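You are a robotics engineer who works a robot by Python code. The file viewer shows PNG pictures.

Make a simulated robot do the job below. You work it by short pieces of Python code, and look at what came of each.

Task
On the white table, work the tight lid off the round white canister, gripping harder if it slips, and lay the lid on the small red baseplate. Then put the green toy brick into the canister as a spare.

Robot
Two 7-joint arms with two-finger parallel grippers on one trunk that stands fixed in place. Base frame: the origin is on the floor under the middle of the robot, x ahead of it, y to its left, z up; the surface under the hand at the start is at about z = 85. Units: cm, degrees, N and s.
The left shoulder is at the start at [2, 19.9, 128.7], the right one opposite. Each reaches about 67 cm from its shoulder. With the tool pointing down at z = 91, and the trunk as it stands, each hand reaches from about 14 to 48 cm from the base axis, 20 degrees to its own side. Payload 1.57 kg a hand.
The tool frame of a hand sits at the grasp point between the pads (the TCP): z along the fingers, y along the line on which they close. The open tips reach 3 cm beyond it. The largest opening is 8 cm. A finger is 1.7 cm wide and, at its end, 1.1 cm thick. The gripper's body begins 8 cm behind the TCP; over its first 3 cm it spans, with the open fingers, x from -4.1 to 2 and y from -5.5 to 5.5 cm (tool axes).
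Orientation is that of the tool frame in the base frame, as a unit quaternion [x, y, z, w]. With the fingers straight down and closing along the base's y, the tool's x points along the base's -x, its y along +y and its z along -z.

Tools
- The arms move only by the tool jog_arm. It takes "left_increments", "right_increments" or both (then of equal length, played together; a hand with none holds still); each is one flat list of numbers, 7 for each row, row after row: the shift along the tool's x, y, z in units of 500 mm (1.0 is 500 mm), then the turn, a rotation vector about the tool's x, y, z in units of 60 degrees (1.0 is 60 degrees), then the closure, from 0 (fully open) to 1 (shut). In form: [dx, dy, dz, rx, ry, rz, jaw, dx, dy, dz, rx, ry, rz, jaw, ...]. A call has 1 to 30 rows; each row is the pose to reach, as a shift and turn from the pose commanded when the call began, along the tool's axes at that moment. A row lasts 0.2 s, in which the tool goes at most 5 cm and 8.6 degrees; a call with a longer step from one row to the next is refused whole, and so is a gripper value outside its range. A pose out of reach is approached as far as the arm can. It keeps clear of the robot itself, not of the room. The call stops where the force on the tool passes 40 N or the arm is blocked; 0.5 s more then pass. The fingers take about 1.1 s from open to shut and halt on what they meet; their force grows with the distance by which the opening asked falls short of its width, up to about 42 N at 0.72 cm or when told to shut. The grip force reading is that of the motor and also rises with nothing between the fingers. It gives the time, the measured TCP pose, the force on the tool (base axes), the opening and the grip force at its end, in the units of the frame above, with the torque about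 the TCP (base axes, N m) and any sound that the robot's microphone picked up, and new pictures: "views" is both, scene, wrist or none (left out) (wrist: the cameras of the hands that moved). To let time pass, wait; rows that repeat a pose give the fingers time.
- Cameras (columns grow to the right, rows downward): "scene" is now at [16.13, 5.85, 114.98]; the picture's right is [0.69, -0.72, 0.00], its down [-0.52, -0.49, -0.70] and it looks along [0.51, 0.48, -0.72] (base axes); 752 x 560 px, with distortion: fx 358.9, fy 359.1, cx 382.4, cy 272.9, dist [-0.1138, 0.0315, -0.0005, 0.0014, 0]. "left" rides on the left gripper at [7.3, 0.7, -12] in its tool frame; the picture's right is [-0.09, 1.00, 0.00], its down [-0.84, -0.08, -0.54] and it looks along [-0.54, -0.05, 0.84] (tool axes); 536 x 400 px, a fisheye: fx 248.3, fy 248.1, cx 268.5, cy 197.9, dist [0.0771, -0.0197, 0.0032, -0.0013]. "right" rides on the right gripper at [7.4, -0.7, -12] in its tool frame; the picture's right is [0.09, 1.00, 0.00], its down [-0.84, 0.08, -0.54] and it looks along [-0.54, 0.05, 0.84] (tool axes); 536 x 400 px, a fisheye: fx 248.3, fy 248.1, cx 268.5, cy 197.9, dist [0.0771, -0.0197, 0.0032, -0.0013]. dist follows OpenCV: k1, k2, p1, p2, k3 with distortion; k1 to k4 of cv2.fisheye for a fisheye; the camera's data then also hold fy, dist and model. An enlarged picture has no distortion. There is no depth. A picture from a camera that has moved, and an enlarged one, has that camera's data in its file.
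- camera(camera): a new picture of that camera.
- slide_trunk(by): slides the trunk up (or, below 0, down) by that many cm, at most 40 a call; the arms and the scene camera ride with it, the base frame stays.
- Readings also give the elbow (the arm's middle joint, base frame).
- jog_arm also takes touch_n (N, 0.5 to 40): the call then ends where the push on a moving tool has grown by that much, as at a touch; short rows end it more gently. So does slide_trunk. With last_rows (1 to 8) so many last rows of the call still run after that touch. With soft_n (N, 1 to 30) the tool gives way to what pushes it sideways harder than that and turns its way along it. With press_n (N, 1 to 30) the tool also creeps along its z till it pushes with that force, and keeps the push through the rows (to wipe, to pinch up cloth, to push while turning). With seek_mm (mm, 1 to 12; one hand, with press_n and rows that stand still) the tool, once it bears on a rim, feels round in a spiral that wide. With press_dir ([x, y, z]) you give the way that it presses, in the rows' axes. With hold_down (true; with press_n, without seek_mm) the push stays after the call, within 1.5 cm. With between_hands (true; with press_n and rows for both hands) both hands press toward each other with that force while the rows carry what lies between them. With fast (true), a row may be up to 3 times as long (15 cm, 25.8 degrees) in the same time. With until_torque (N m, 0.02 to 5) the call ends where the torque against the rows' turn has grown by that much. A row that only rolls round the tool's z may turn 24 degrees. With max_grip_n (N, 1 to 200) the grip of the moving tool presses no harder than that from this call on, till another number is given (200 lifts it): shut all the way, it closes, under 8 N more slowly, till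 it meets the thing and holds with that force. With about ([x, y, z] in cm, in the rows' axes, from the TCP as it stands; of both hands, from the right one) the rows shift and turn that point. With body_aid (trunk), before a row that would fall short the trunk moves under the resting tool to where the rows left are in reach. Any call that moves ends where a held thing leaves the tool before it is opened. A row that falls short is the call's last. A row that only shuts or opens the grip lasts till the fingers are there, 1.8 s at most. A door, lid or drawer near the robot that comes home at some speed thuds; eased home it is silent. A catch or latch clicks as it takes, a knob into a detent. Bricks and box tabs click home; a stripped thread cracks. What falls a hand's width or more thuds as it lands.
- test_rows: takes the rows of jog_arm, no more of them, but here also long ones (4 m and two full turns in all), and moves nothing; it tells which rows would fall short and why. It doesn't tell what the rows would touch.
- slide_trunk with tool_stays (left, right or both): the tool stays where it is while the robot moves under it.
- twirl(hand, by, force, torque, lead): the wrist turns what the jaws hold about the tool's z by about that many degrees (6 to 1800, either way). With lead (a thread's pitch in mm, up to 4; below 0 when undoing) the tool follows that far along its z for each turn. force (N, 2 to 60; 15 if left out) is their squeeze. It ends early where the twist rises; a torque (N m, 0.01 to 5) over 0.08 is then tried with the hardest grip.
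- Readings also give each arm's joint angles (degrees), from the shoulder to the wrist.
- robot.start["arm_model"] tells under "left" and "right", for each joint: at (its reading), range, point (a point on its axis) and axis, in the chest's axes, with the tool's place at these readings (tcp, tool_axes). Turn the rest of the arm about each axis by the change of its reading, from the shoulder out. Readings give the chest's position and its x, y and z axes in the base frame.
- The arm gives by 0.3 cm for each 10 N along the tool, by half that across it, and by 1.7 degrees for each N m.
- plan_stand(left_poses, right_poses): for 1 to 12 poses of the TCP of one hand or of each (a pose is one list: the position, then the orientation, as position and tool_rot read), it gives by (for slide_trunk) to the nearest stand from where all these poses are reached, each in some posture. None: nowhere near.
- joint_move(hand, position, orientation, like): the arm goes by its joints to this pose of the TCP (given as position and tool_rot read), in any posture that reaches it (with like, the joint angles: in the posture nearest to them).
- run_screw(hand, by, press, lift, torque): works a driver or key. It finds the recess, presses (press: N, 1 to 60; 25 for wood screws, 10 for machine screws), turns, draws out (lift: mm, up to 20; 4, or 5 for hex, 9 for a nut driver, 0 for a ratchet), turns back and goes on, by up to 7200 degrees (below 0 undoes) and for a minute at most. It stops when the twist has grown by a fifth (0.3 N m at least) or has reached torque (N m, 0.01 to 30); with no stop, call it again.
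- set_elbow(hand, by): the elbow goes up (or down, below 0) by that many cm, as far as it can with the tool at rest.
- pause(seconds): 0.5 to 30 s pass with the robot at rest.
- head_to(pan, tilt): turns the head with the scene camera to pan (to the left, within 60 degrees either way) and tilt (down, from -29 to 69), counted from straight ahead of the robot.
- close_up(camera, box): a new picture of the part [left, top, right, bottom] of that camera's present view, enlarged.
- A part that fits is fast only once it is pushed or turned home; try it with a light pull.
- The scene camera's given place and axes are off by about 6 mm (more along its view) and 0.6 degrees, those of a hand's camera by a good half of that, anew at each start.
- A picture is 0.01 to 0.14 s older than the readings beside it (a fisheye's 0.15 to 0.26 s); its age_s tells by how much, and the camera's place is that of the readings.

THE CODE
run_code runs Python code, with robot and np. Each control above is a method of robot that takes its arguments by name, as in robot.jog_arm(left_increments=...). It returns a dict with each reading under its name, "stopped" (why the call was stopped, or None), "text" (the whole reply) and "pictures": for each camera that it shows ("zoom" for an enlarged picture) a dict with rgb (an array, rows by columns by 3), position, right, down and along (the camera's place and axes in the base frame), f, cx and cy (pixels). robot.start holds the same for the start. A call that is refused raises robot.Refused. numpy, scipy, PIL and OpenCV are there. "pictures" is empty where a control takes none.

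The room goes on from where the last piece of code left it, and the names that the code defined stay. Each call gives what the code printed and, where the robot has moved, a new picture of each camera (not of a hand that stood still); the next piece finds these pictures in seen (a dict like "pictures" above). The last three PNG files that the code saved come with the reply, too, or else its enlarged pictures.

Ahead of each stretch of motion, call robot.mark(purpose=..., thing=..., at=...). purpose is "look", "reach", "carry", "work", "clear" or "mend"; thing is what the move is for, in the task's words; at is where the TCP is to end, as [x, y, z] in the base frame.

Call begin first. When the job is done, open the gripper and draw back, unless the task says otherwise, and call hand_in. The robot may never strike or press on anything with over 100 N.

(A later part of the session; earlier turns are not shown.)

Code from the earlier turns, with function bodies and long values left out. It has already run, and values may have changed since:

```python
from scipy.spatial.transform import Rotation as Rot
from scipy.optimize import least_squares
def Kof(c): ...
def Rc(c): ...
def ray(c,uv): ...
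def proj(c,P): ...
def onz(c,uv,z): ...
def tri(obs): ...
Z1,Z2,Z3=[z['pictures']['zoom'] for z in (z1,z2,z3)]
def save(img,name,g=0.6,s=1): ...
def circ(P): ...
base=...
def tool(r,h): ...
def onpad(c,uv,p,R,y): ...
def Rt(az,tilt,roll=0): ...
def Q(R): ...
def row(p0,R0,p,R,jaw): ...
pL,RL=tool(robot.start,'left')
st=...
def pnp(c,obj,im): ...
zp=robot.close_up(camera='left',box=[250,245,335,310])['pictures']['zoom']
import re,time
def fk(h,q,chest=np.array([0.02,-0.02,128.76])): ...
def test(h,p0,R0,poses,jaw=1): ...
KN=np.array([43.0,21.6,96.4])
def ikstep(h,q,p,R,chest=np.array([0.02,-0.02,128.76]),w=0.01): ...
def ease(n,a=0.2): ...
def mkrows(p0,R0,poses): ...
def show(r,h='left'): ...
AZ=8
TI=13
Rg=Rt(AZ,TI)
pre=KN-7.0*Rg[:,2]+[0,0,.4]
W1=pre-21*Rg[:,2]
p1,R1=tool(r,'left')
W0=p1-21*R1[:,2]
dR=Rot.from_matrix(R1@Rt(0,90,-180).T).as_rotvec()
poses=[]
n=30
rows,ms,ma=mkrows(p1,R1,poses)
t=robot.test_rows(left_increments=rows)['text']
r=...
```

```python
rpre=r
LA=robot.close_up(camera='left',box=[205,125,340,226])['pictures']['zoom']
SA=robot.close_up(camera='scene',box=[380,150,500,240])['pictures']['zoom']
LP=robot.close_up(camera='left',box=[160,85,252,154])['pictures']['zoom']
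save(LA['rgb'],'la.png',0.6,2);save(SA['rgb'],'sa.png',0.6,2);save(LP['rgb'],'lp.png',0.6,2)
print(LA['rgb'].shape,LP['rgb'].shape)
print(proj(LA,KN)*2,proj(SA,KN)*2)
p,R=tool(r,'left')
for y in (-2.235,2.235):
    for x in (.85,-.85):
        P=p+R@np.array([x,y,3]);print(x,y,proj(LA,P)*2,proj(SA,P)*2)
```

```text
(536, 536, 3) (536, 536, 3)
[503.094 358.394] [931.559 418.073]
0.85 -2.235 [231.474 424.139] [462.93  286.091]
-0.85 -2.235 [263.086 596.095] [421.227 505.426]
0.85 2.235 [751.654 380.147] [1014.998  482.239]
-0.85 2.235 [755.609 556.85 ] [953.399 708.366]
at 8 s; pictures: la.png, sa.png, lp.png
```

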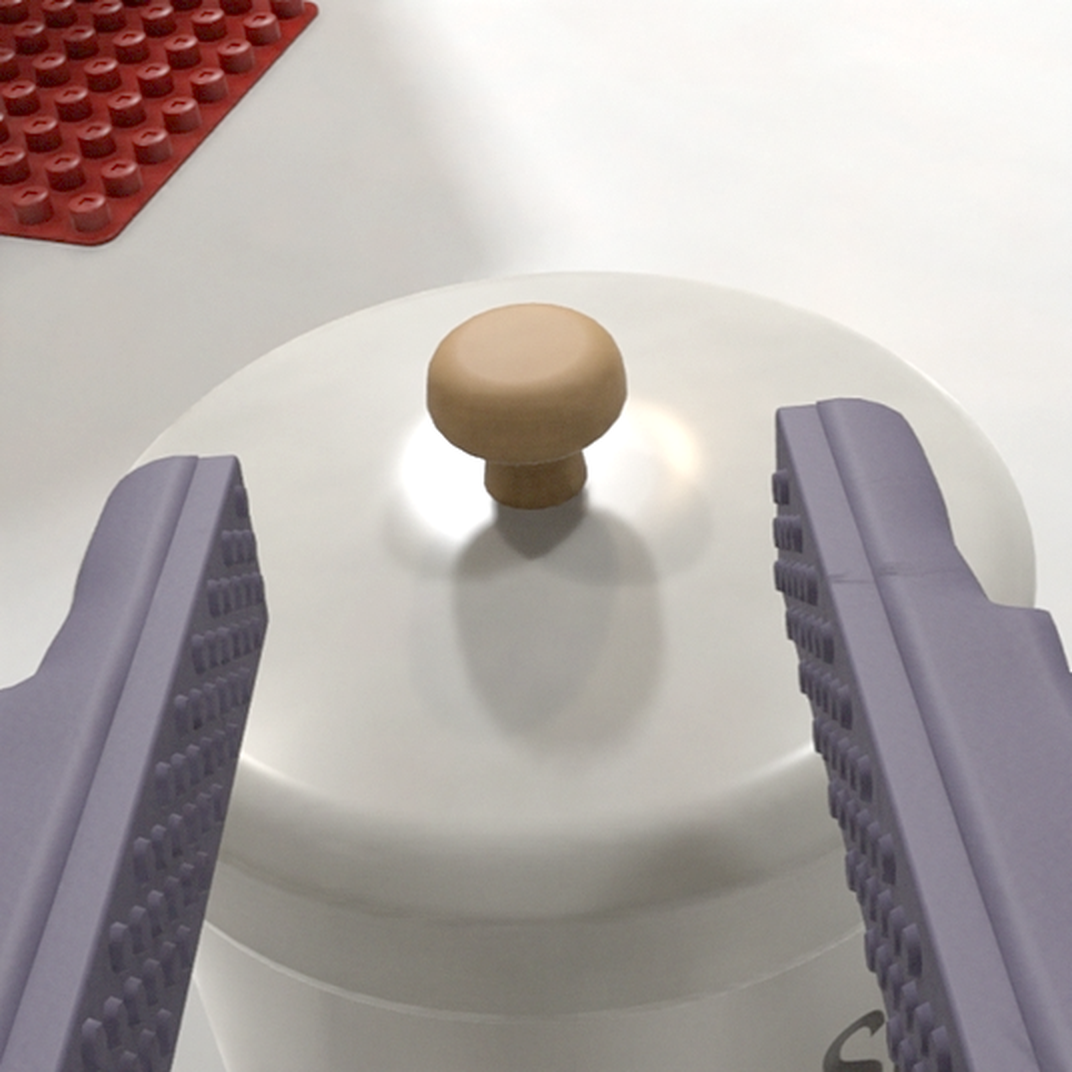

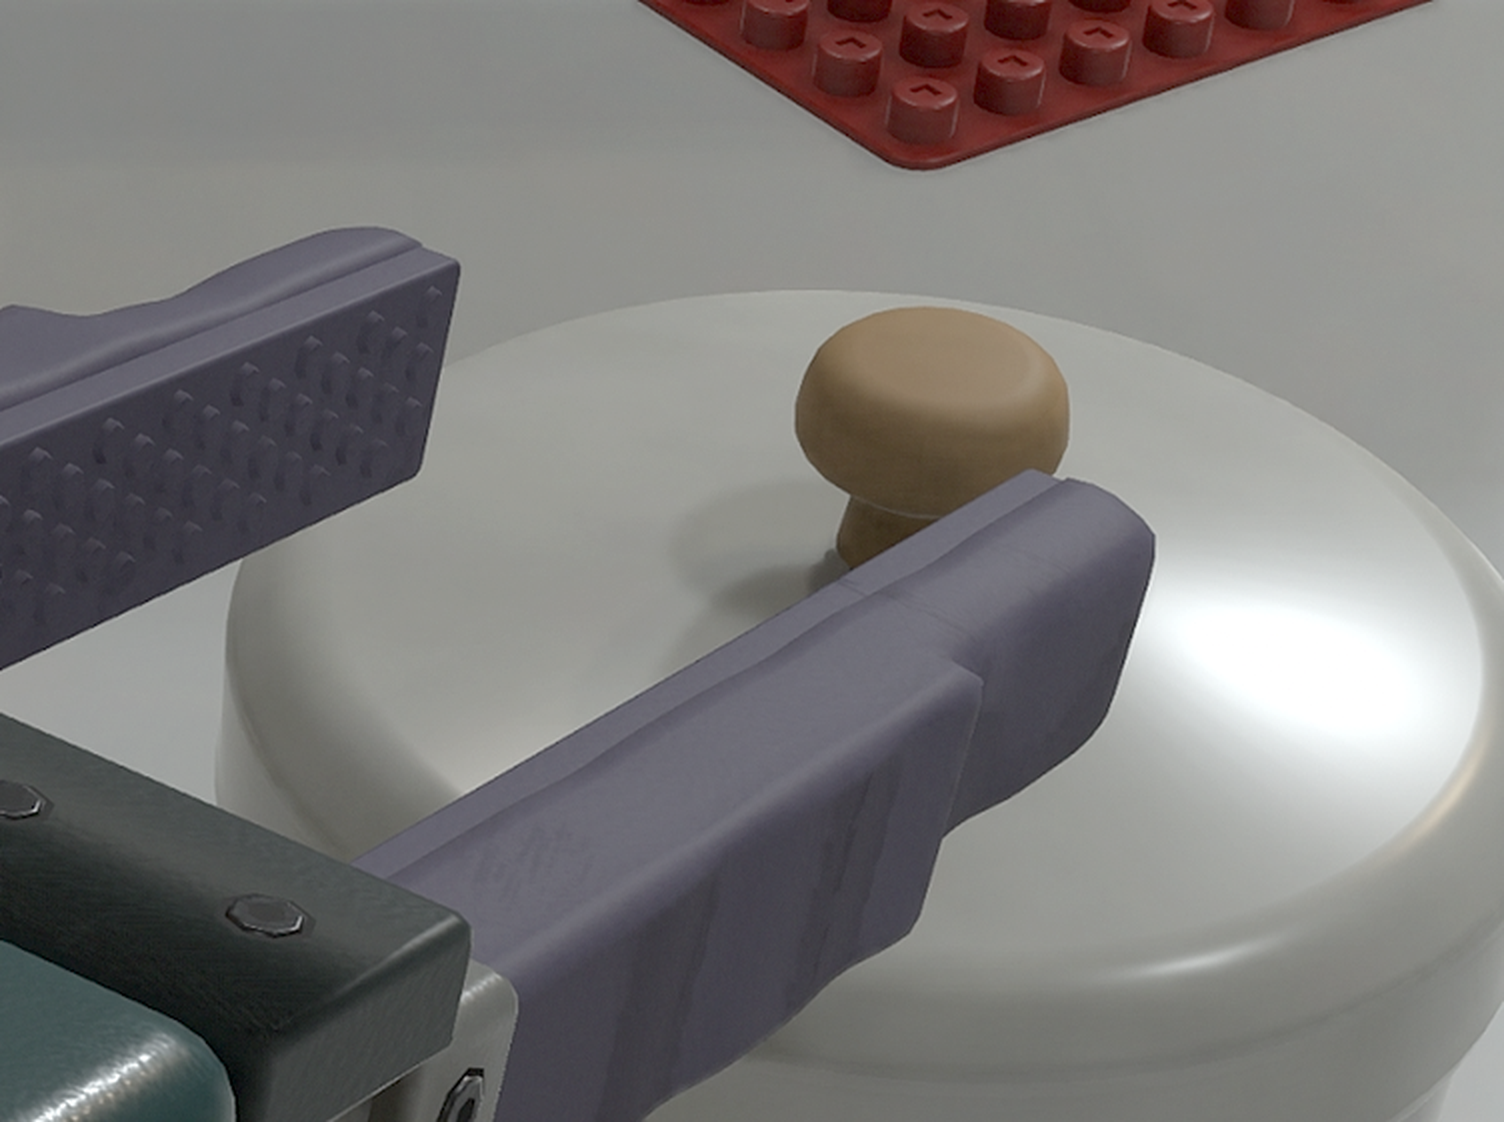

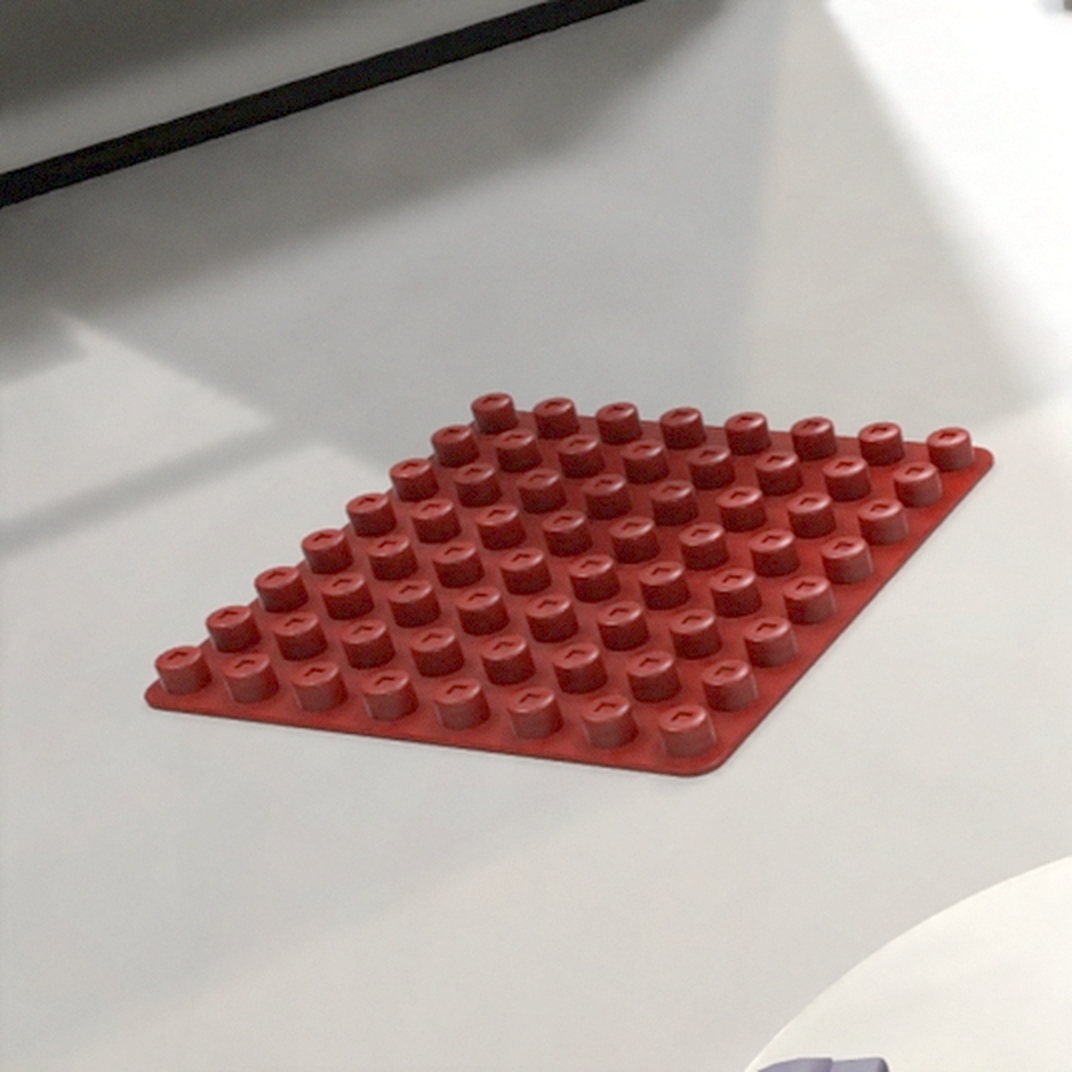

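```python
def adj(c,d):
    c2=dict(c);M=Rc(c);c2['position']=c['position']+M@d[:3];M2=M@Rot.from_rotvec(d[3:6],degrees=True).as_matrix()
    c2['right'],c2['down'],c2['along']=M2.T;return c2
stLP={(0,0):(684,718),(1,0):(728,672),(2,0):(768,629),(3,0):(807,587),(4,0):(845,548),(5,0):(881,510),(6,0):(917,473),(7,0):(949,438),
(0,1):(606,708),(0,2):(531,699),(0,3):(458,690),(0,4):(385,682),(0,5):(315,673),(0,6):(246,665),(0,7):(179,657),(3,7):(325,540),(5,7):(410,469),(7,7):(492,402),(7,4):(681,417)}
stzp={(0,0):(273,458),(0,1):(353,464),(0,2):(431,472),(0,3):(509,479),(0,4):(587,487),(0,5):(664,494),(0,6):(741,502),(0,7):(818,510),(2,0):(250,559),(4,0):(228,657),(6,0):(206,749),(2,7):(779,610),(4,7):(741,706),(4,4):(524,684)}
pp,Rp0=tool(rpre,'left')
fing=[((1,-1),(237,457),(459,262)),((-1,-1),(269,620),(418,475)),((1,1),(778,409),(1028,469))]
def resid(x):
    ds,dl=x[:6],x[6:12];kn=x[12:15];kr=x[15];pl=x[16:19];ya=x[19];hw,hy,tz=x[20:23]
    out=[ds[:3]/[.4,.4,.6],ds[3:]/.4,dl[:3]/.25,dl[3:]/.25,[(hw-.85)/.03,(hy-2.28)/.06,(tz-3)/.05]]
    Rz=Rot.from_euler('z',ya,degrees=True).as_matrix()
    for c,d,s,k in ((Z3,ds,st,1),(LP,dl,stLP,2),(zp,dl,stzp,2)):
        P=np.array([[(i-3.5)*1.6,(j-3.5)*1.6,0] for i,j in s])@Rz.T+pl
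        e=(proj(adj(c,d),P)-np.array(list(s.values()))/k)/c['f']
        out.append(((e-e.mean(0))/0.0006).ravel());out.append(e.mean(0)/0.003)
    for (sx,sy),ul,us in fing:
        P=pp+Rp0@np.array([sx*hw,sy*hy,tz])
        out.append((proj(adj(LA,dl),P)-np.array(ul)/2)/LA['f']/.002);out.append((proj(adj(SA,ds),P)-np.array(us)/2)/SA['f']/.002)
    for c,d,a,b in ((LA,dl,(427,386),(627,381)),(SA,ds,(795,408),(1070,415))):
        c2=adj(c,d);ra,rb=ray(c2,np.array([a,b])/2)
        out.append((proj(c2,kn)-(np.array(a)+b)/4)/c['f']/.002)
        out.append([(np.linalg.norm(ra-rb)-2*kr/np.linalg.norm(kn-c2['position']))/.0008])
    return np.concatenate([np.ravel(o) for o in out])
x0=np.r_[np.zeros(12),KN,1.08,71.9,39.65,85.6,-14,.85,2.28,3]
s=least_squares(resid,x0);X=s.x;sd=np.sqrt(np.diag(np.linalg.inv(s.jac.T@s.jac)))
print(s.cost,X[:6],X[6:12]);print('knob',X[12:16],sd[12:16]);print('plate',X[16:20],sd[16:20]);print(X[20:])
print('knob in tool',Rp0.T@(X[12:15]-pp))
DS,DL=X[:6],X[6:12]
for z in (84.8,85,85.2): print(z,circ(onz(adj(Z1,DS),base,z)))
```

```text
13.652596594342848 [-0.074  0.081  0.082 -0.154  0.245 -0.539] [-0.112 -0.181  0.034  0.16  -0.107  0.115]
knob [42.765 21.452 96.511  1.06 ] [0.222 0.07  0.159 0.016]
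plate [ 72.047  39.664  85.716 -13.748] [0.137 0.127 0.125 0.162]
[0.827 2.313 2.99 ]
knob in tool [-0.381  0.1    6.866]
84.8 (array([43.117, 21.693]), np.float64(5.317100942132548), np.float64(0.02286503325376548))
85 (array([42.937, 21.588]), np.float64(5.281729960665697), np.float64(0.022712928060299505))
85.2 (array([42.758, 21.483]), np.float64(5.246358979197882), np.float64(0.02256082286683629))
at 8 s; pictures: none, as the robot has not moved
```

```python
KN=np.array([42.8,21.47,96.5]);PL=X[16:18].copy();ya=np.radians(X[19]);U=np.array([np.cos(ya),np.sin(ya)]);V=np.array([-U[1],U[0]])
from scipy.spatial.transform import Slerp
def line(p0,R0,p1,R1,j0,j1,n,a=.3):
    sl=Slerp([0,1],Rot.from_matrix([R0,R1]))
    return [(p0+(p1-p0)*s,sl(min(1,s)).as_matrix(),j0+(j1-j0)*s) for s in ease(n,a)]
def go(poses,h='left',**kw):
    global r
    p0,R0=tool(r,h);rows,ms,ma=mkrows(p0,R0,poses)
    r=robot.jog_arm(**{h+'_increments':rows},**kw);show(r,h);print('  aim',poses[-1][0],np.round(Q(poses[-1][1]),3));return r
pg=KN-2.2*Rg[:,2]+0.05*Rg[:,0]
robot.mark(purpose='reach',thing='lid of the round white canister',at=pg.tolist())
go(line(*tool(r,'left'),pg,Rg,.45,.56,8))
LB=robot.close_up(camera='left',box=[225,125,315,215])['pictures']['zoom']
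SB=robot.close_up(camera='scene',box=[410,150,500,218])['pictures']['zoom']
save(LB['rgb'],'la.png',0.6,1.5);save(SB['rgb'],'sa.png',0.6,1.5)
```

```text
t 9.9 stopped None
  left_position [40.84, 21.09, 96.92]
  left_tool_rot [0.782, 0.056, 0.619, -0.047]
  left_force [0.3, 0.0, -0.7]
  left_ft_torque [0.0, -0.01, 0.01]
  left_grip_width 3.54
  left_finger_force 0.0
  left_joint angles [4.9, 37.7, -49.4, 103.2, -54.3, -54.8, -84.1]
  left_elbow [5.15, 32.59, 108.86]
  left joints allow a turn about the tool's z of [100.0, -280.0]
  chest position [0.02, -0.02, 128.76]
  aim [40.688 21.173 97.044] [ 0.781  0.055  0.621 -0.043]
at 10 s; pictures: scene, left, la.png, sa.png
```

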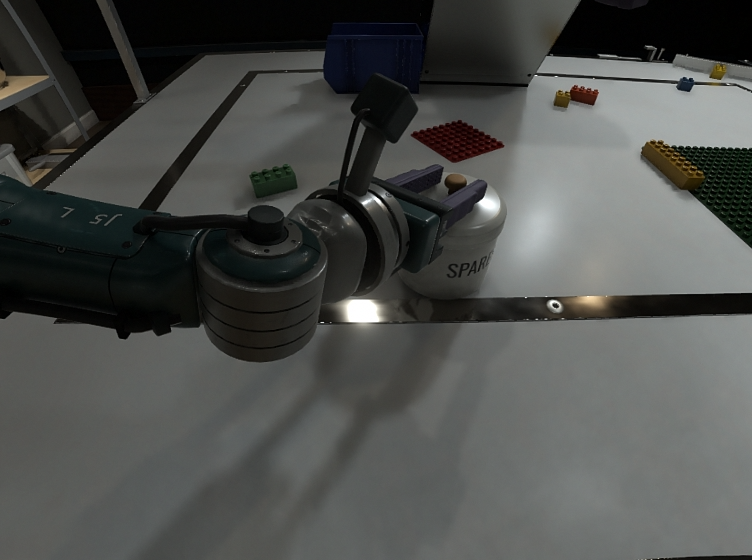

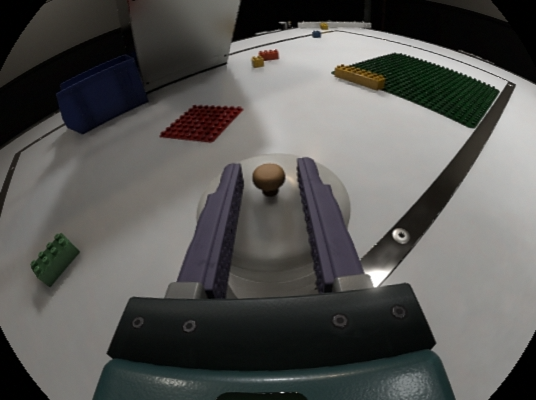

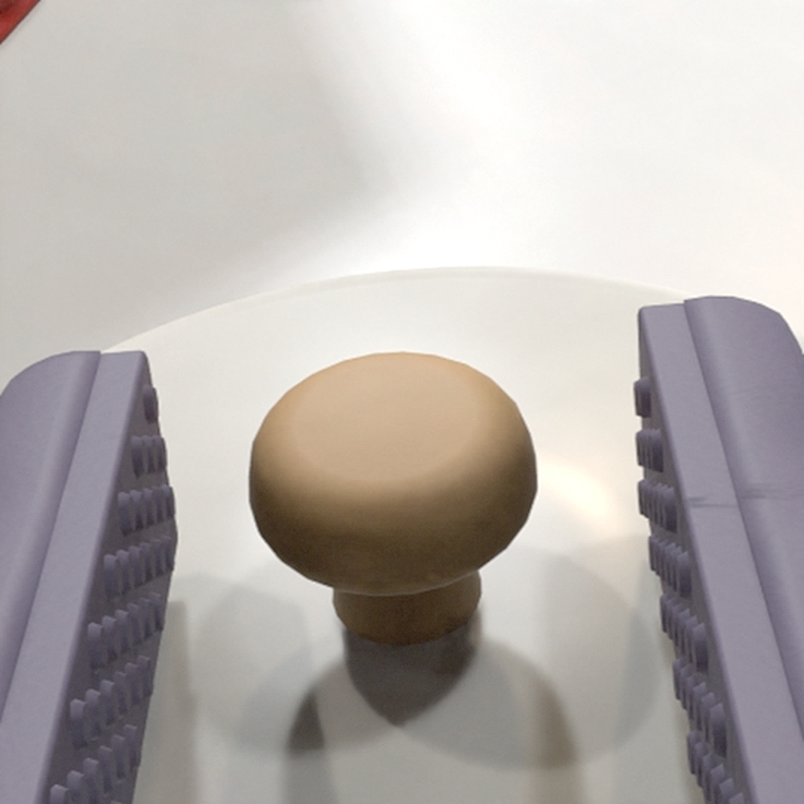

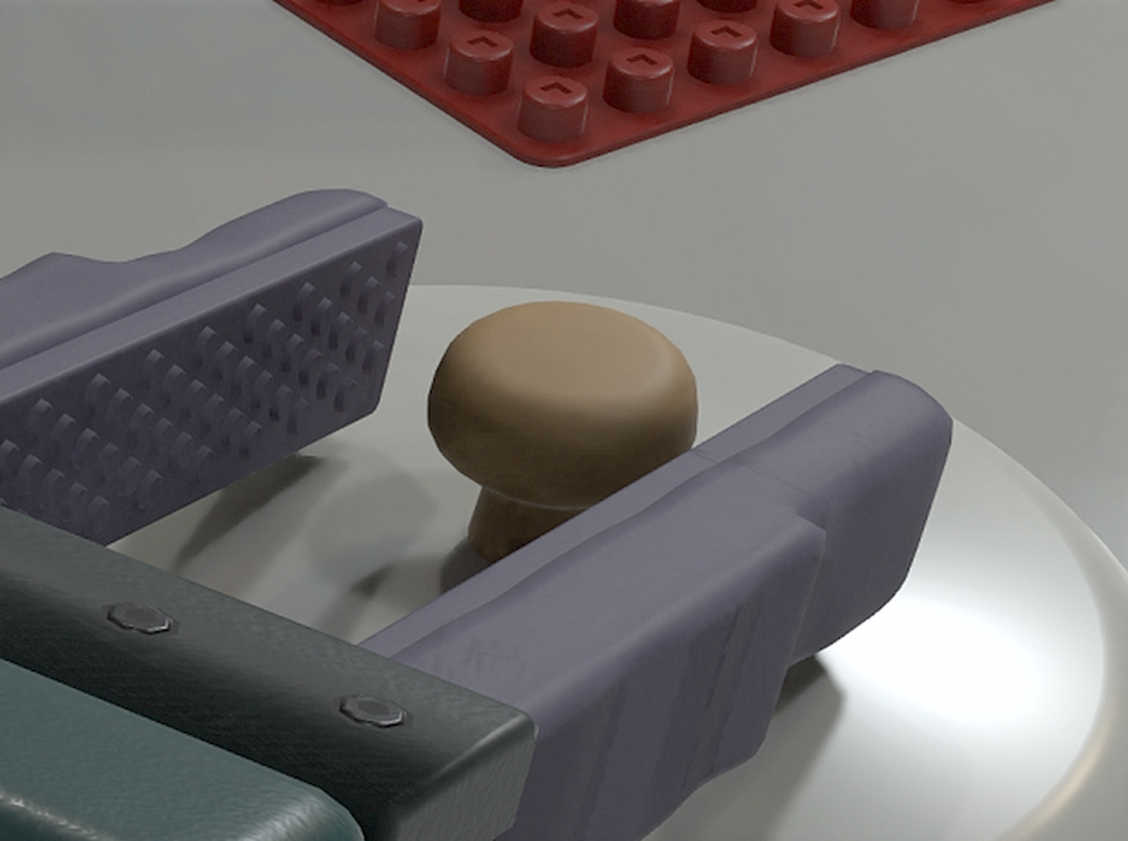

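```python
p,R=tool(r,'left');rg0=r
K2,e=tri([(adj(LB,DL),np.array([393,473])/1.5),(adj(SB,DS),np.array([563,404])/1.5)]);print(K2,e,R.T@(K2-p))
for ul,us in (((145,352),(422,221)),((177,535),(376,411)),((640,308),(838,364))):
    F,e=tri([(adj(LB,DL),np.array(ul)/1.5),(adj(SB,DS),np.array(us)/1.5)]);print(R.T@(F-p),e)
c=adj(LB,DL);ra,rb=ray(c,np.array([(249,480),(538,468)])/1.5);d=2.12/np.linalg.norm(ra-rb);K3=c['position']+d*(ra+rb)/np.linalg.norm(ra+rb);print(K3,R.T@(K3-p))
print(tri([(adj(LB,DL),np.array([393,473])/1.5),(adj(LA,DL),np.array([527,383])/2)]))
```

```text
[42.933 21.578 96.354] [np.float64(0.0177146387953765), np.float64(0.017714638795385252)] [-0.061 -0.175  2.215]
[ 0.762 -1.998  2.895] [np.float64(0.011220136851172534), np.float64(0.011220136851184)]
[-0.897 -2.013  2.981] [np.float64(0.020830072477812465), np.float64(0.020830072477808947)]
[0.815 1.747 2.775] [np.float64(0.014683897778496862), np.float64(0.01468389777848281)]
[42.68  21.532 96.547] [ 0.069 -0.167  1.92 ]
(array([42.364, 21.424, 96.828]), [np.float64(0.04529050259137233), np.float64(0.04529050259136958)])
at 10 s; pictures: none, as the robot has not moved
```

```python
robot.mark(purpose='reach',thing='lid of the round white canister',at=pg.tolist())
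r=robot.jog_arm(left_increments=[0,0,0,0,0,0,1.0]);show(r)
rgrip=r
SC0=robot.close_up(camera='scene',box=[370,160,540,310])['pictures']['zoom']
up=Rg.T@np.array([0,0,1.])
if 1.6<r['left_grip_width']<2.4:
    robot.mark(purpose='work',thing='tight lid of the round white canister',at=(pg+[0,0,.6]).tolist())
    rows=[]
    for i in range(1,7): rows+=[*(up*0.1*i/50),0,0,0,1.0]
    r=robot.jog_arm(left_increments=[float(v) for v in rows],touch_n=25);show(r);print(r['text'][-300:])
SC1=robot.close_up(camera='scene',box=[370,160,540,310])['pictures']['zoom']
LC=robot.close_up(camera='left',box=[225,125,315,215])['pictures']['zoom']
save(SC0['rgb'],'s0.png');save(SC1['rgb'],'s1.png');save(LC['rgb'],'la.png',0.6,1.5)
```

```text
t 10.7 stopped None
  left_position [40.83, 21.09, 96.91]
  left_tool_rot [0.782, 0.056, 0.619, -0.047]
  left_force [0.7, -0.1, 0.5]
  left_mean force [-0.24, -0.02, 0.25]
  left_ft_torque [0.0, 0.0, -0.05]
  left_grip_width 1.95
  left_finger_force 41.8
  left_joint angles [4.9, 37.8, -49.4, 103.2, -54.2, -54.8, -84.1]
  left_elbow [5.15, 32.59, 108.86]
  left joints allow a turn about the tool's z of [100.0, -280.0]
  chest position [0.02, -0.02, 128.76]
t 12.3 stopped None
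  left_position [40.74, 21.22, 97.67]
  left_tool_rot [0.783, 0.057, 0.618, -0.046]
  left_force [-0.1, -0.1, -1.5]
  left_ft_torque [0.0, 0.01, -0.01]
  left_grip_width 1.91
  left_finger_force 42.2
  left_joint angles [5.0, 38.5, -49.0, 105.2, -52.6, -55.4, -85.7]
  left_elbow [5.31, 33.1, 108.82]
  left joints allow a turn about the tool's z of [100.0, -270.0]
  chest position [0.02, -0.02, 128.76]
ght_elbow: [25.73, -16.36, 131.26]
left joints allow a turn about the tool's z of: [100.0, -270.0]
trunk travel left (down, up): [-66.2, 57.8]
chest position: [0.02, -0.02, 128.76]
chest axes: [[1.0, 0.0, 0.0], [0.0, 1.0, 0.0], [0.0, 0.0, 1.0]]
head pan, tilt: [43.5, 45.7]
heard: pop
stops so far: 1
at 12 s; pictures: scene, left, s0.png, s1.png, la.png
```

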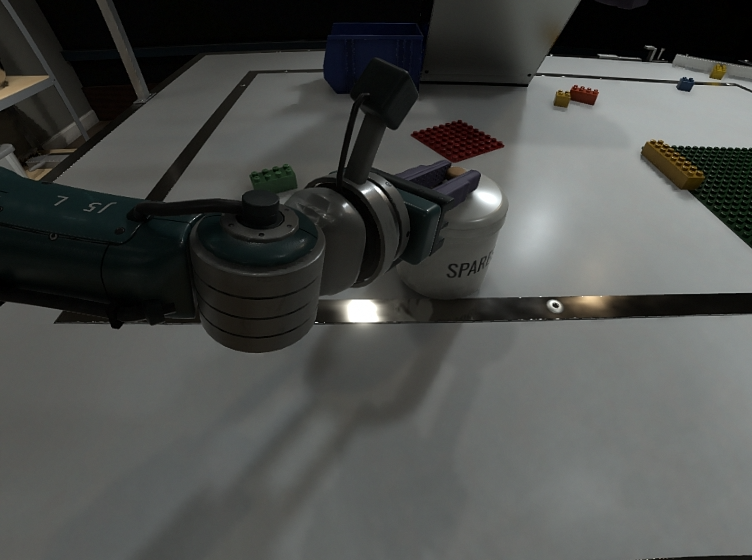

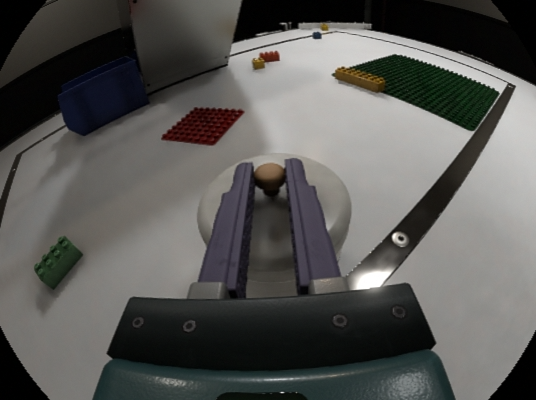

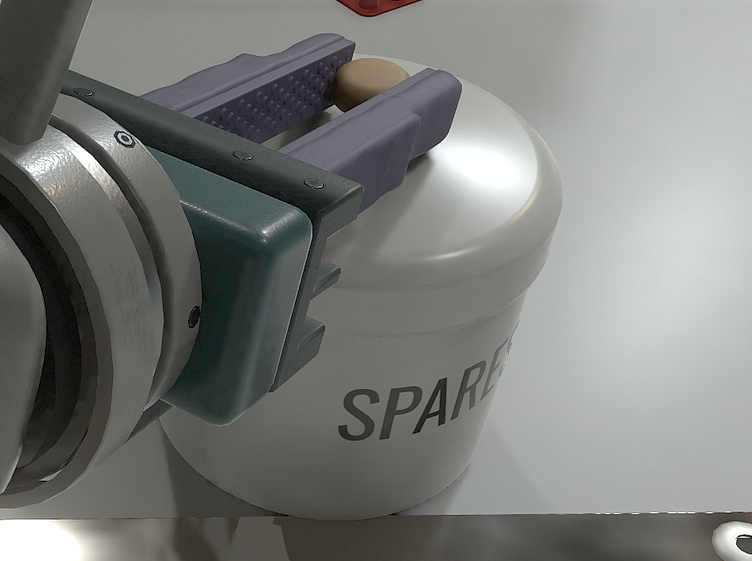

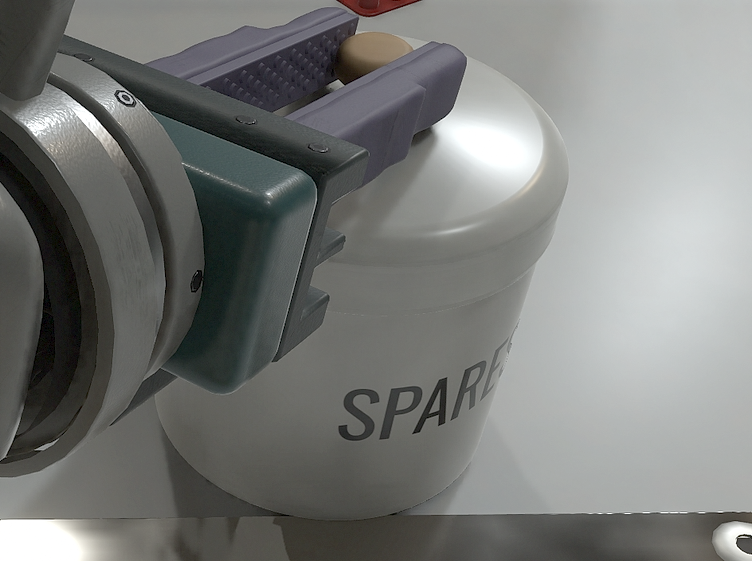

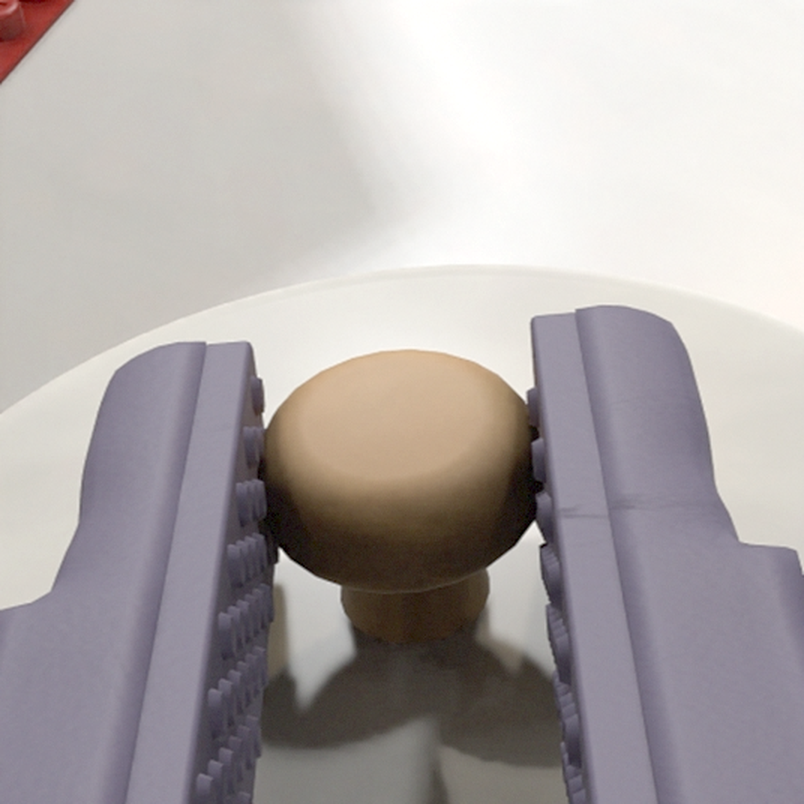

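```python
def bez(P,s):
    P=[np.array(p,float) for p in P]
    while len(P)>1: P=[a+(b-a)*s for a,b in zip(P[:-1],P[1:])]
    return P[0]
KT=np.array([0,0,2.15])
p0,R0=tool(r,'left')
Rh=Rt(14,13);ph=np.array([58,36.5,99.3])-Rh@KT
poses=[(p0+[0,0,d],R0,1.0) for d in (.2,.6,1.1,1.7)]
sl=Slerp([0,1],Rot.from_matrix([R0,Rh]))
for s in np.sin(np.linspace(0,np.pi/2,15)[1:]):
    poses.append((bez([p0+[0,0,1.7],p0+[0,0,4.0],p0+[5,6,3.5],ph],s),sl(min(1,s*s)).as_matrix(),1.0))
rows,ms,ma=mkrows(p0,R0,poses);print(ms,ma,np.array([p for p,_,_ in poses[3:9]]))
t=robot.test_rows(left_increments=rows)['text'];print(t)
if t.startswith('every'):
    robot.mark(purpose='carry',thing='lid to the small red baseplate',at=ph.tolist())
    go(poses)
    SC2=robot.close_up(camera='scene',box=[360,90,540,310])['pictures']['zoom'];save(SC2['rgb'],'s0.png',.6,1.5)
```

```text
2.37 0.63 [[ 40.74   21.22   99.37 ]
 [ 40.928  21.441 100.04 ]
 [ 41.485  22.076 100.511]
 [ 42.384  23.067 100.802]
 [ 43.582  24.345 100.939]
 [ 45.02   25.829 100.952]]
every row is in reach
t 16.3 stopped None
  left_position [56.03, 35.81, 99.76]
  left_tool_rot [0.776, 0.095, 0.619, -0.074]
  left_force [-0.4, -0.8, -1.0]
  left_ft_torque [0.02, 0.06, -0.01]
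  left_grip_width 1.91
  left_finger_force 41.9
  left_joint angles [34.1, 32.8, -39.0, 54.0, -50.8, -20.1, -76.8]
  left_elbow [15.59, 31.7, 112.62]
  left joints allow a turn about the tool's z of [150.0, -360.0]
  chest position [0.02, -0.02, 128.76]
  aim [55.967 35.993 99.784] [ 0.777  0.095  0.618 -0.076]
at 16 s; pictures: scene, left, s0.png
```

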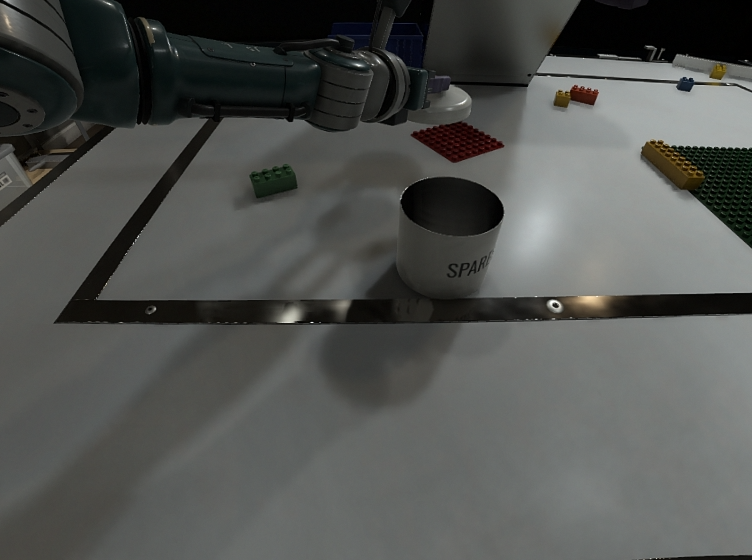

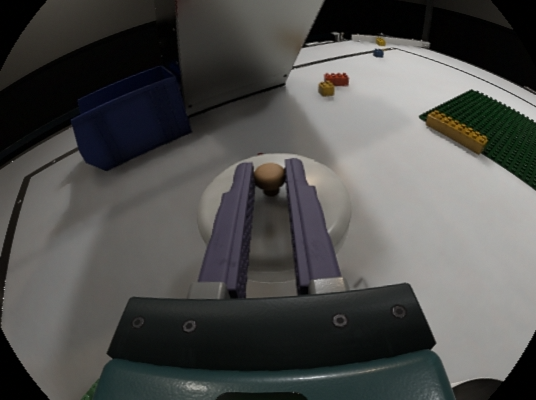

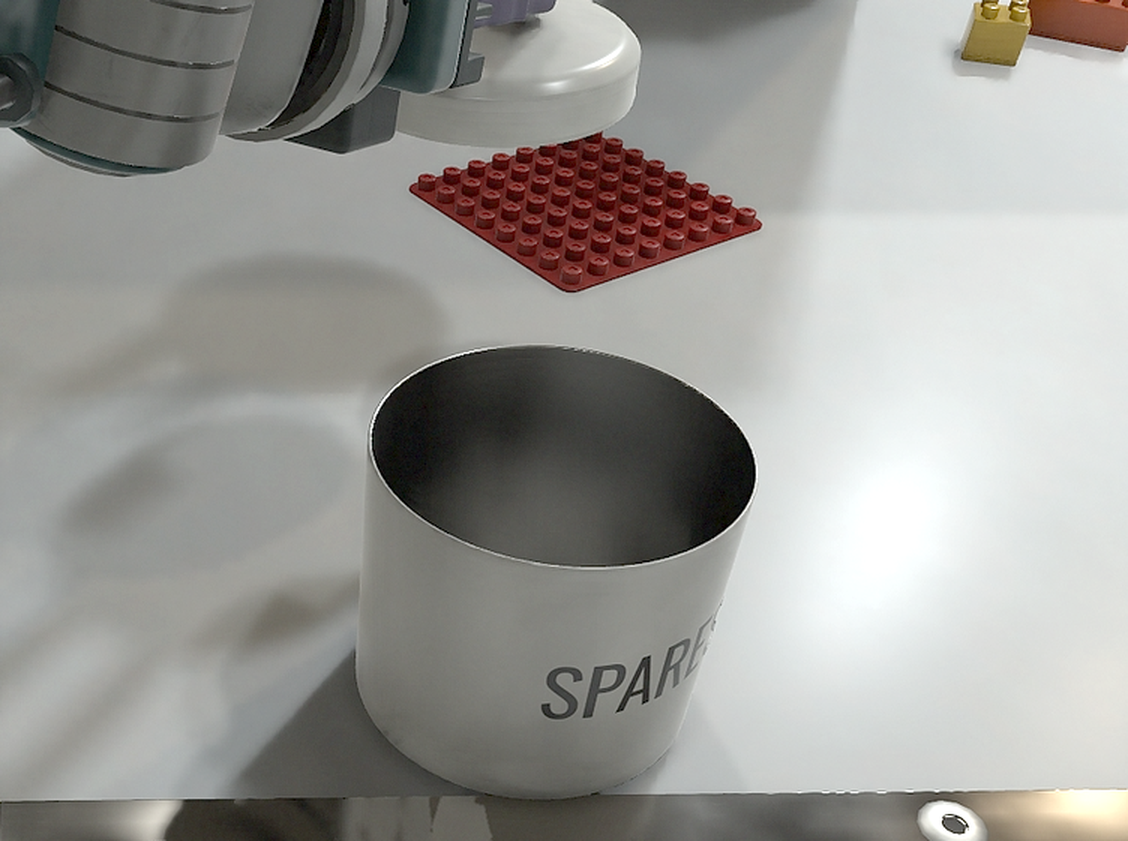

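```python
rhov=r;p,R=tool(r,'left')
SH1=robot.close_up(camera='scene',box=[290,15,490,165])['pictures']['zoom'];save(SH1['rgb'],'s0.png',.5,2)
RC=robot.camera(camera='right')['pictures']['right'];save(RC['rgb'],'s1.png',.6,2)
c=adj(SC2,DS)
for y in (0,1,1.5,2): print(y,onpad(c,np.array([(345,152),(395,137),(295,143)])/1.5,p,R,y).round(1).tolist())
rim=np.array([(369,440),(400,497),(480,548),(590,568),(690,548),(745,505),(757,470),(720,410),(640,362),(540,345),(440,360),(390,393)])/1.5
for z in (93.5,94,94.2,94.5): print('rim',z,circ(onz(c,rim,z)))
sk=np.array([(400,135),(450,143),(500,146),(550,143),(600,130),(630,110),(636,92)])/1.5
for z in (95,95.3,95.6): print('skirt',z,circ(onz(c,sk,z)))
print('knob',p+R@KT)
for drop in (22,23,24,26):
  for u in (-6.0,-5.6,-5.2,-4.8):
    k=np.r_[PL+u*U-.15*V,89.5];az=np.degrees(np.arctan2(k[1]-19.87,k[0]-2.02));Rp=Rt(az,13)
    D=np.array([0,0,drop])
    print(drop,u,k,round(az,1),test('left',p,R,[(p+D,R),(k-Rp@KT+D,Rp)])[:130])
```

```text
0 [[-4.7, 0.0, -8.3], [-4.7, 0.0, -4.6], [-4.0, 0.0, -11.7]]
1 [[-4.2, 1.0, -10.3], [-4.2, 1.0, -6.9], [-3.6, 1.0, -13.6]]
1.5 [[-4.0, 1.5, -11.4], [-4.0, 1.5, -8.0], [-3.3, 1.5, -14.5]]
2 [[-3.7, 2.0, -12.4], [-3.7, 2.0, -9.1], [-3.1, 2.0, -15.4]]
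rim 93.5 (array([43.439, 21.88 ]), np.float64(5.300935922326001), np.float64(0.04643042883940357))
rim 94 (array([42.799, 21.506]), np.float64(5.176878009129613), np.float64(0.04534381655149131))
rim 94.2 (array([42.543, 21.356]), np.float64(5.127254843851231), np.float64(0.04490917163632525))
rim 94.5 (array([42.159, 21.131]), np.float64(5.05282009593327), np.float64(0.04425720426357931))
skirt 95 (array([59.261, 37.61 ]), np.float64(6.125800114782216), np.float64(0.036211524658078274))
skirt 95.3 (array([58.609, 37.131]), np.float64(6.033287558802828), np.float64(0.03566465394090212))
skirt 95.6 (array([57.957, 36.652]), np.float64(5.940775002823419), np.float64(0.0351177832237309))
knob [58.066 36.31  99.281]
22 -6.0 [66.184 40.945 89.5  ] 18.2 every row is in reach
22 -5.6 [66.572 40.85  89.5  ] 18.0 left hand would fall short: row 2 (row 2: the arm is stretched; short by 0.7 cm and 0.0 degrees; the last pose is in reach with th
22 -5.2 [66.961 40.755 89.5  ] 17.8 left hand would fall short: row 2 (row 2: the arm is stretched; short by 1.0 cm and 0.0 degrees; the last pose is in reach with th
22 -4.8 [67.349 40.66  89.5  ] 17.7 left hand would fall short: row 2 (row 2: the arm is stretched; short by 1.5 cm and 0.0 degrees; the last pose is in reach with th
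23 -6.0 [66.184 40.945 89.5  ] 18.2 every row is in reach
23 -5.6 [66.572 40.85  89.5  ] 18.0 left hand would fall short: row 2 (row 2: the arm is stretched; short by 0.4 cm and 0.0 degrees; the last pose is in reach with th
23 -5.2 [66.961 40.755 89.5  ] 17.8 left hand would fall short: row 2 (row 2: the arm is stretched; short by 0.7 cm and 0.0 degrees; the last pose is in reach with th
23 -4.8 [67.349 40.66  89.5  ] 17.7 left hand would fall short: row 2 (row 2: the arm is stretched; short by 1.1 cm and 0.0 degrees; the last pose is in reach with th
24 -6.0 [66.184 40.945 89.5  ] 18.2 every row is in reach
24 -5.6 [66.572 40.85  89.5  ] 18.0 every row is in reach
24 -5.2 [66.961 40.755 89.5  ] 17.8 left hand would fall short: row 2 (row 2: the arm is stretched; short by 0.5 cm and 0.0 degrees; the last pose is in reach with th
24 -4.8 [67.349 40.66  89.5  ] 17.7 left hand would fall short: row 2 (row 2: the arm is stretched; short by 0.9 cm and 0.0 degrees; the last pose is in reach with th
26 -6.0 [66.184 40.945 89.5  ] 18.2 every row is in reach
26 -5.6 [66.572 40.85  89.5  ] 18.0 every row is in reach
26 -5.2 [66.961 40.755 89.5  ] 17.8 every row is in reach
26 -4.8 [67.349 40.66  89.5  ] 17.7 left hand would fall short: row 2 (row 2: the arm is stretched; short by 0.5 cm and 0.0 degrees; the last pose is in reach with th
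at 16 s; pictures: scene, s0.png, s1.png
```

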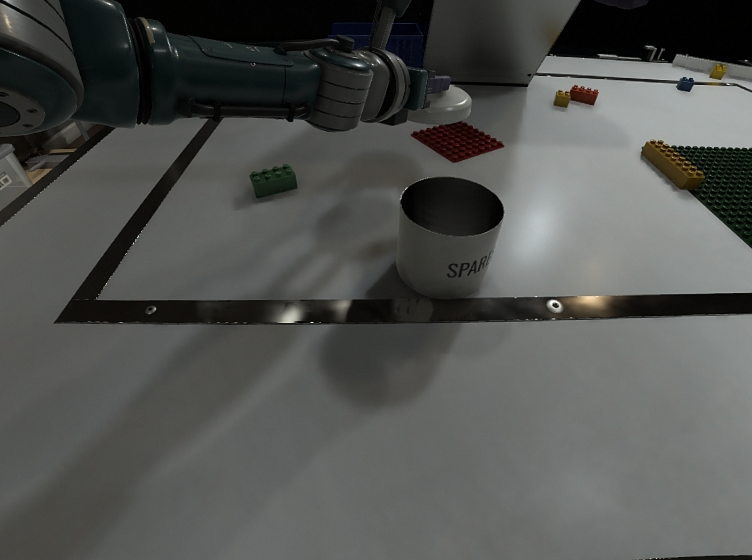

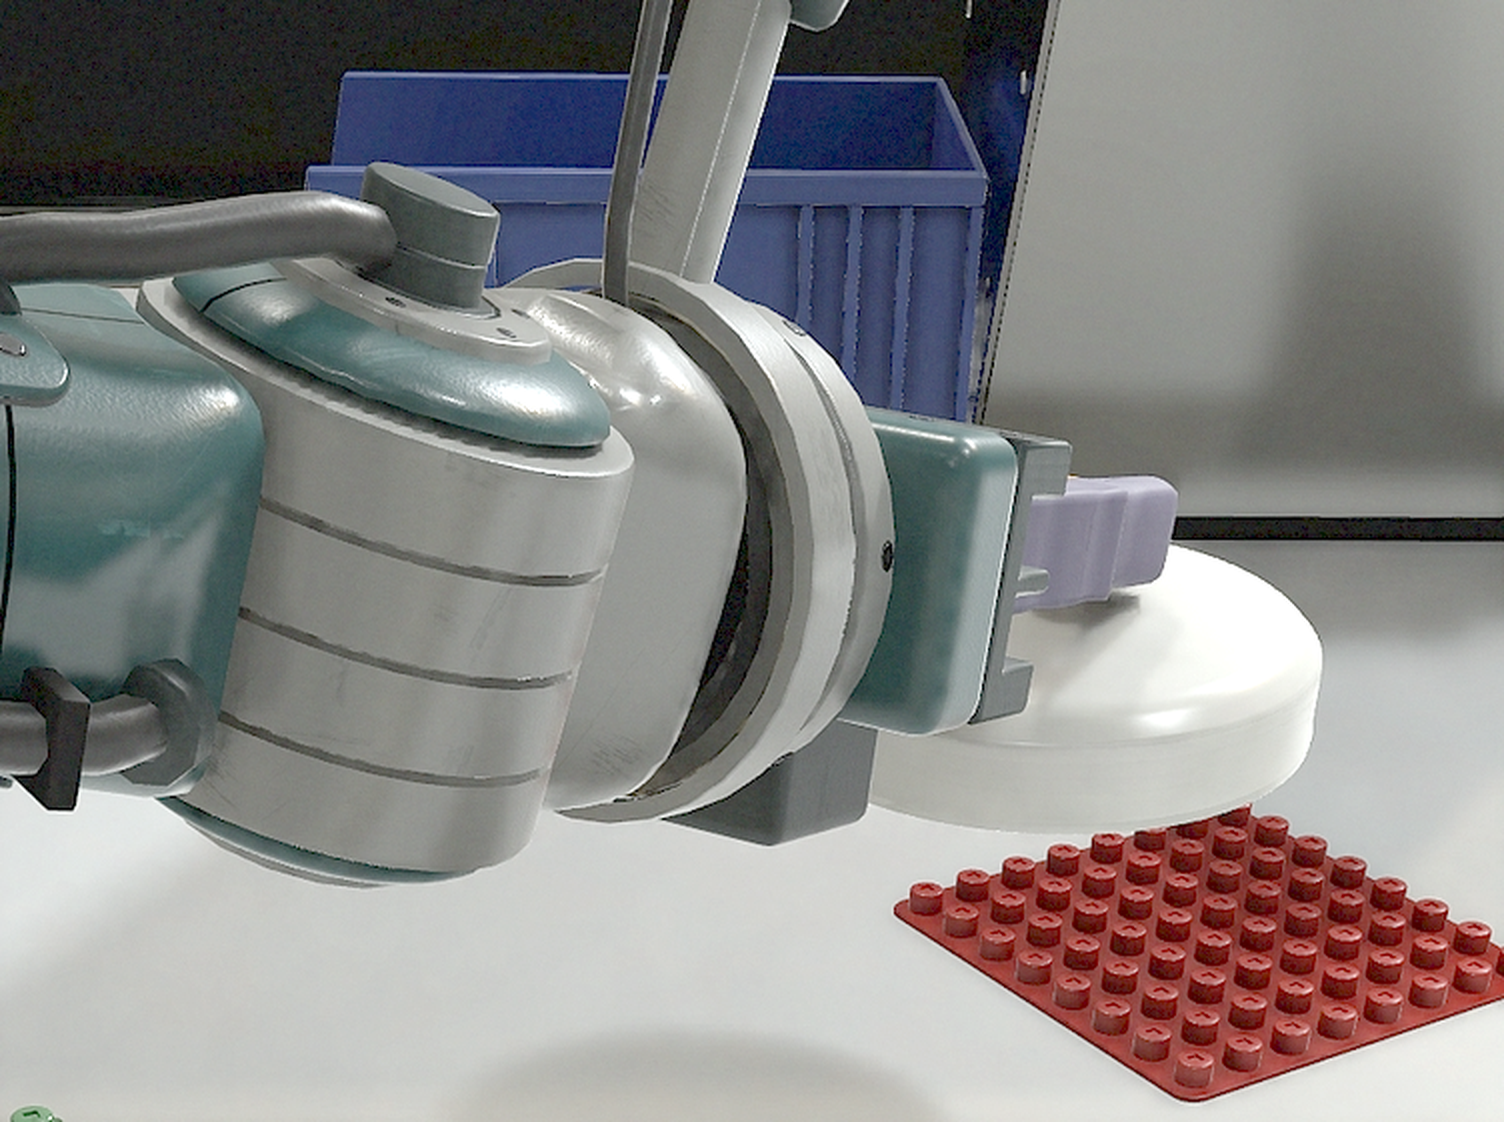

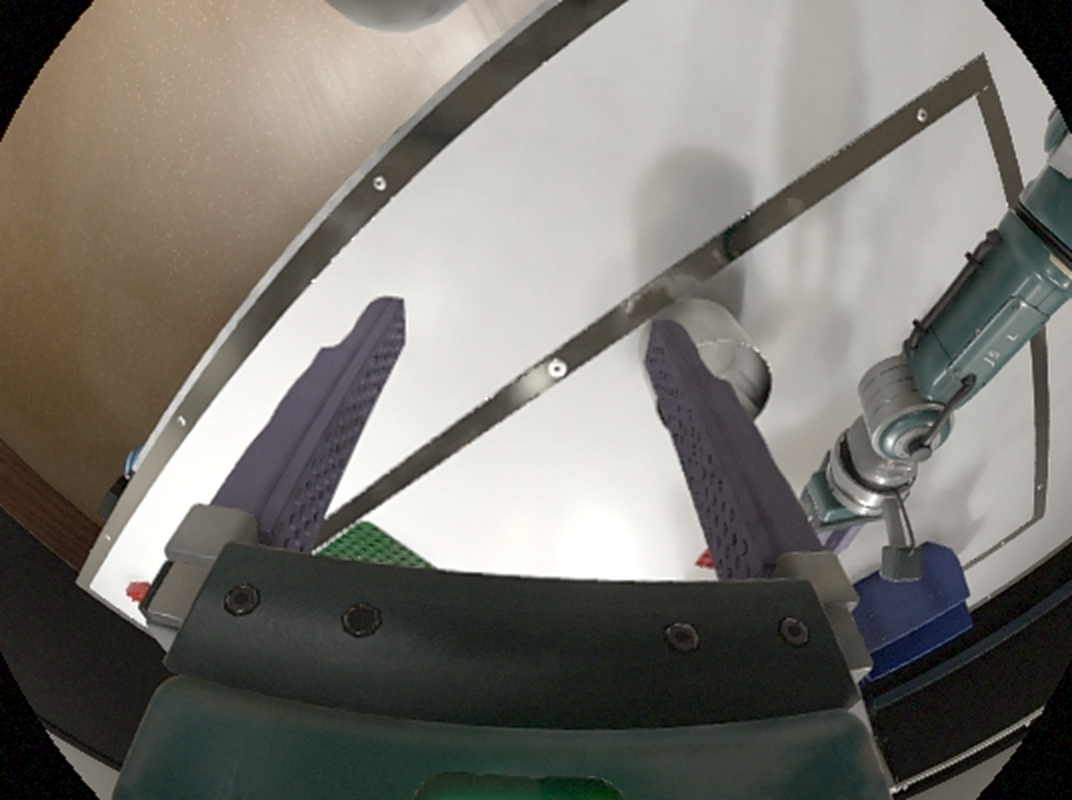

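```python
robot.mark(purpose='look',thing='small red baseplate and canister',at=r['left_position'])
r=robot.head_to(pan=43.5,tilt=8);print({a:b for a,b in r['pictures']['scene'].items() if a!='rgb'})
pR,RR=tool(r,'right')
def short(t):
    m=re.search(r'\(row (\d+): (.*?); short by ([\d.]+) cm',t)
    return None if not m else (int(m.group(1)),m.group(2)[-22:],float(m.group(3)))
for roll in (0,180,90,-90):
    Ru=Rt(90,-25,roll)
    print(roll,short(test('right',pR,RR,[((27,-8,104),RR),((20,-2,98),Rt(90,30,roll)),(np.array([16,6,100])-3*Ru[:,2],Ru),(np.array([16,6,120])-3*Ru[:,2],Ru)])))
```

```text
{'position': array([ 17.11,   6.77, 121.25]), 'right': array([ 0.689, -0.725,  0.   ]), 'down': array([-0.1  , -0.095, -0.99 ]), 'along': array([ 0.718,  0.682, -0.139]), 'f': 358.9, 'cx': 382.4, 'cy': 272.9, 'fy': 359.1, 'dist': array([-0.114,  0.032, -0.001,  0.001,  0.   ]), 'model': 'radial', 'age_s': 0.021}
0 (1, " meet the robot's body", 13.0)
180 (1, " meet the robot's body", 13.0)
90 (1, " meet the robot's body", 13.0)
-90 (1, " meet the robot's body", 13.0)
at 18 s; pictures: scene
```

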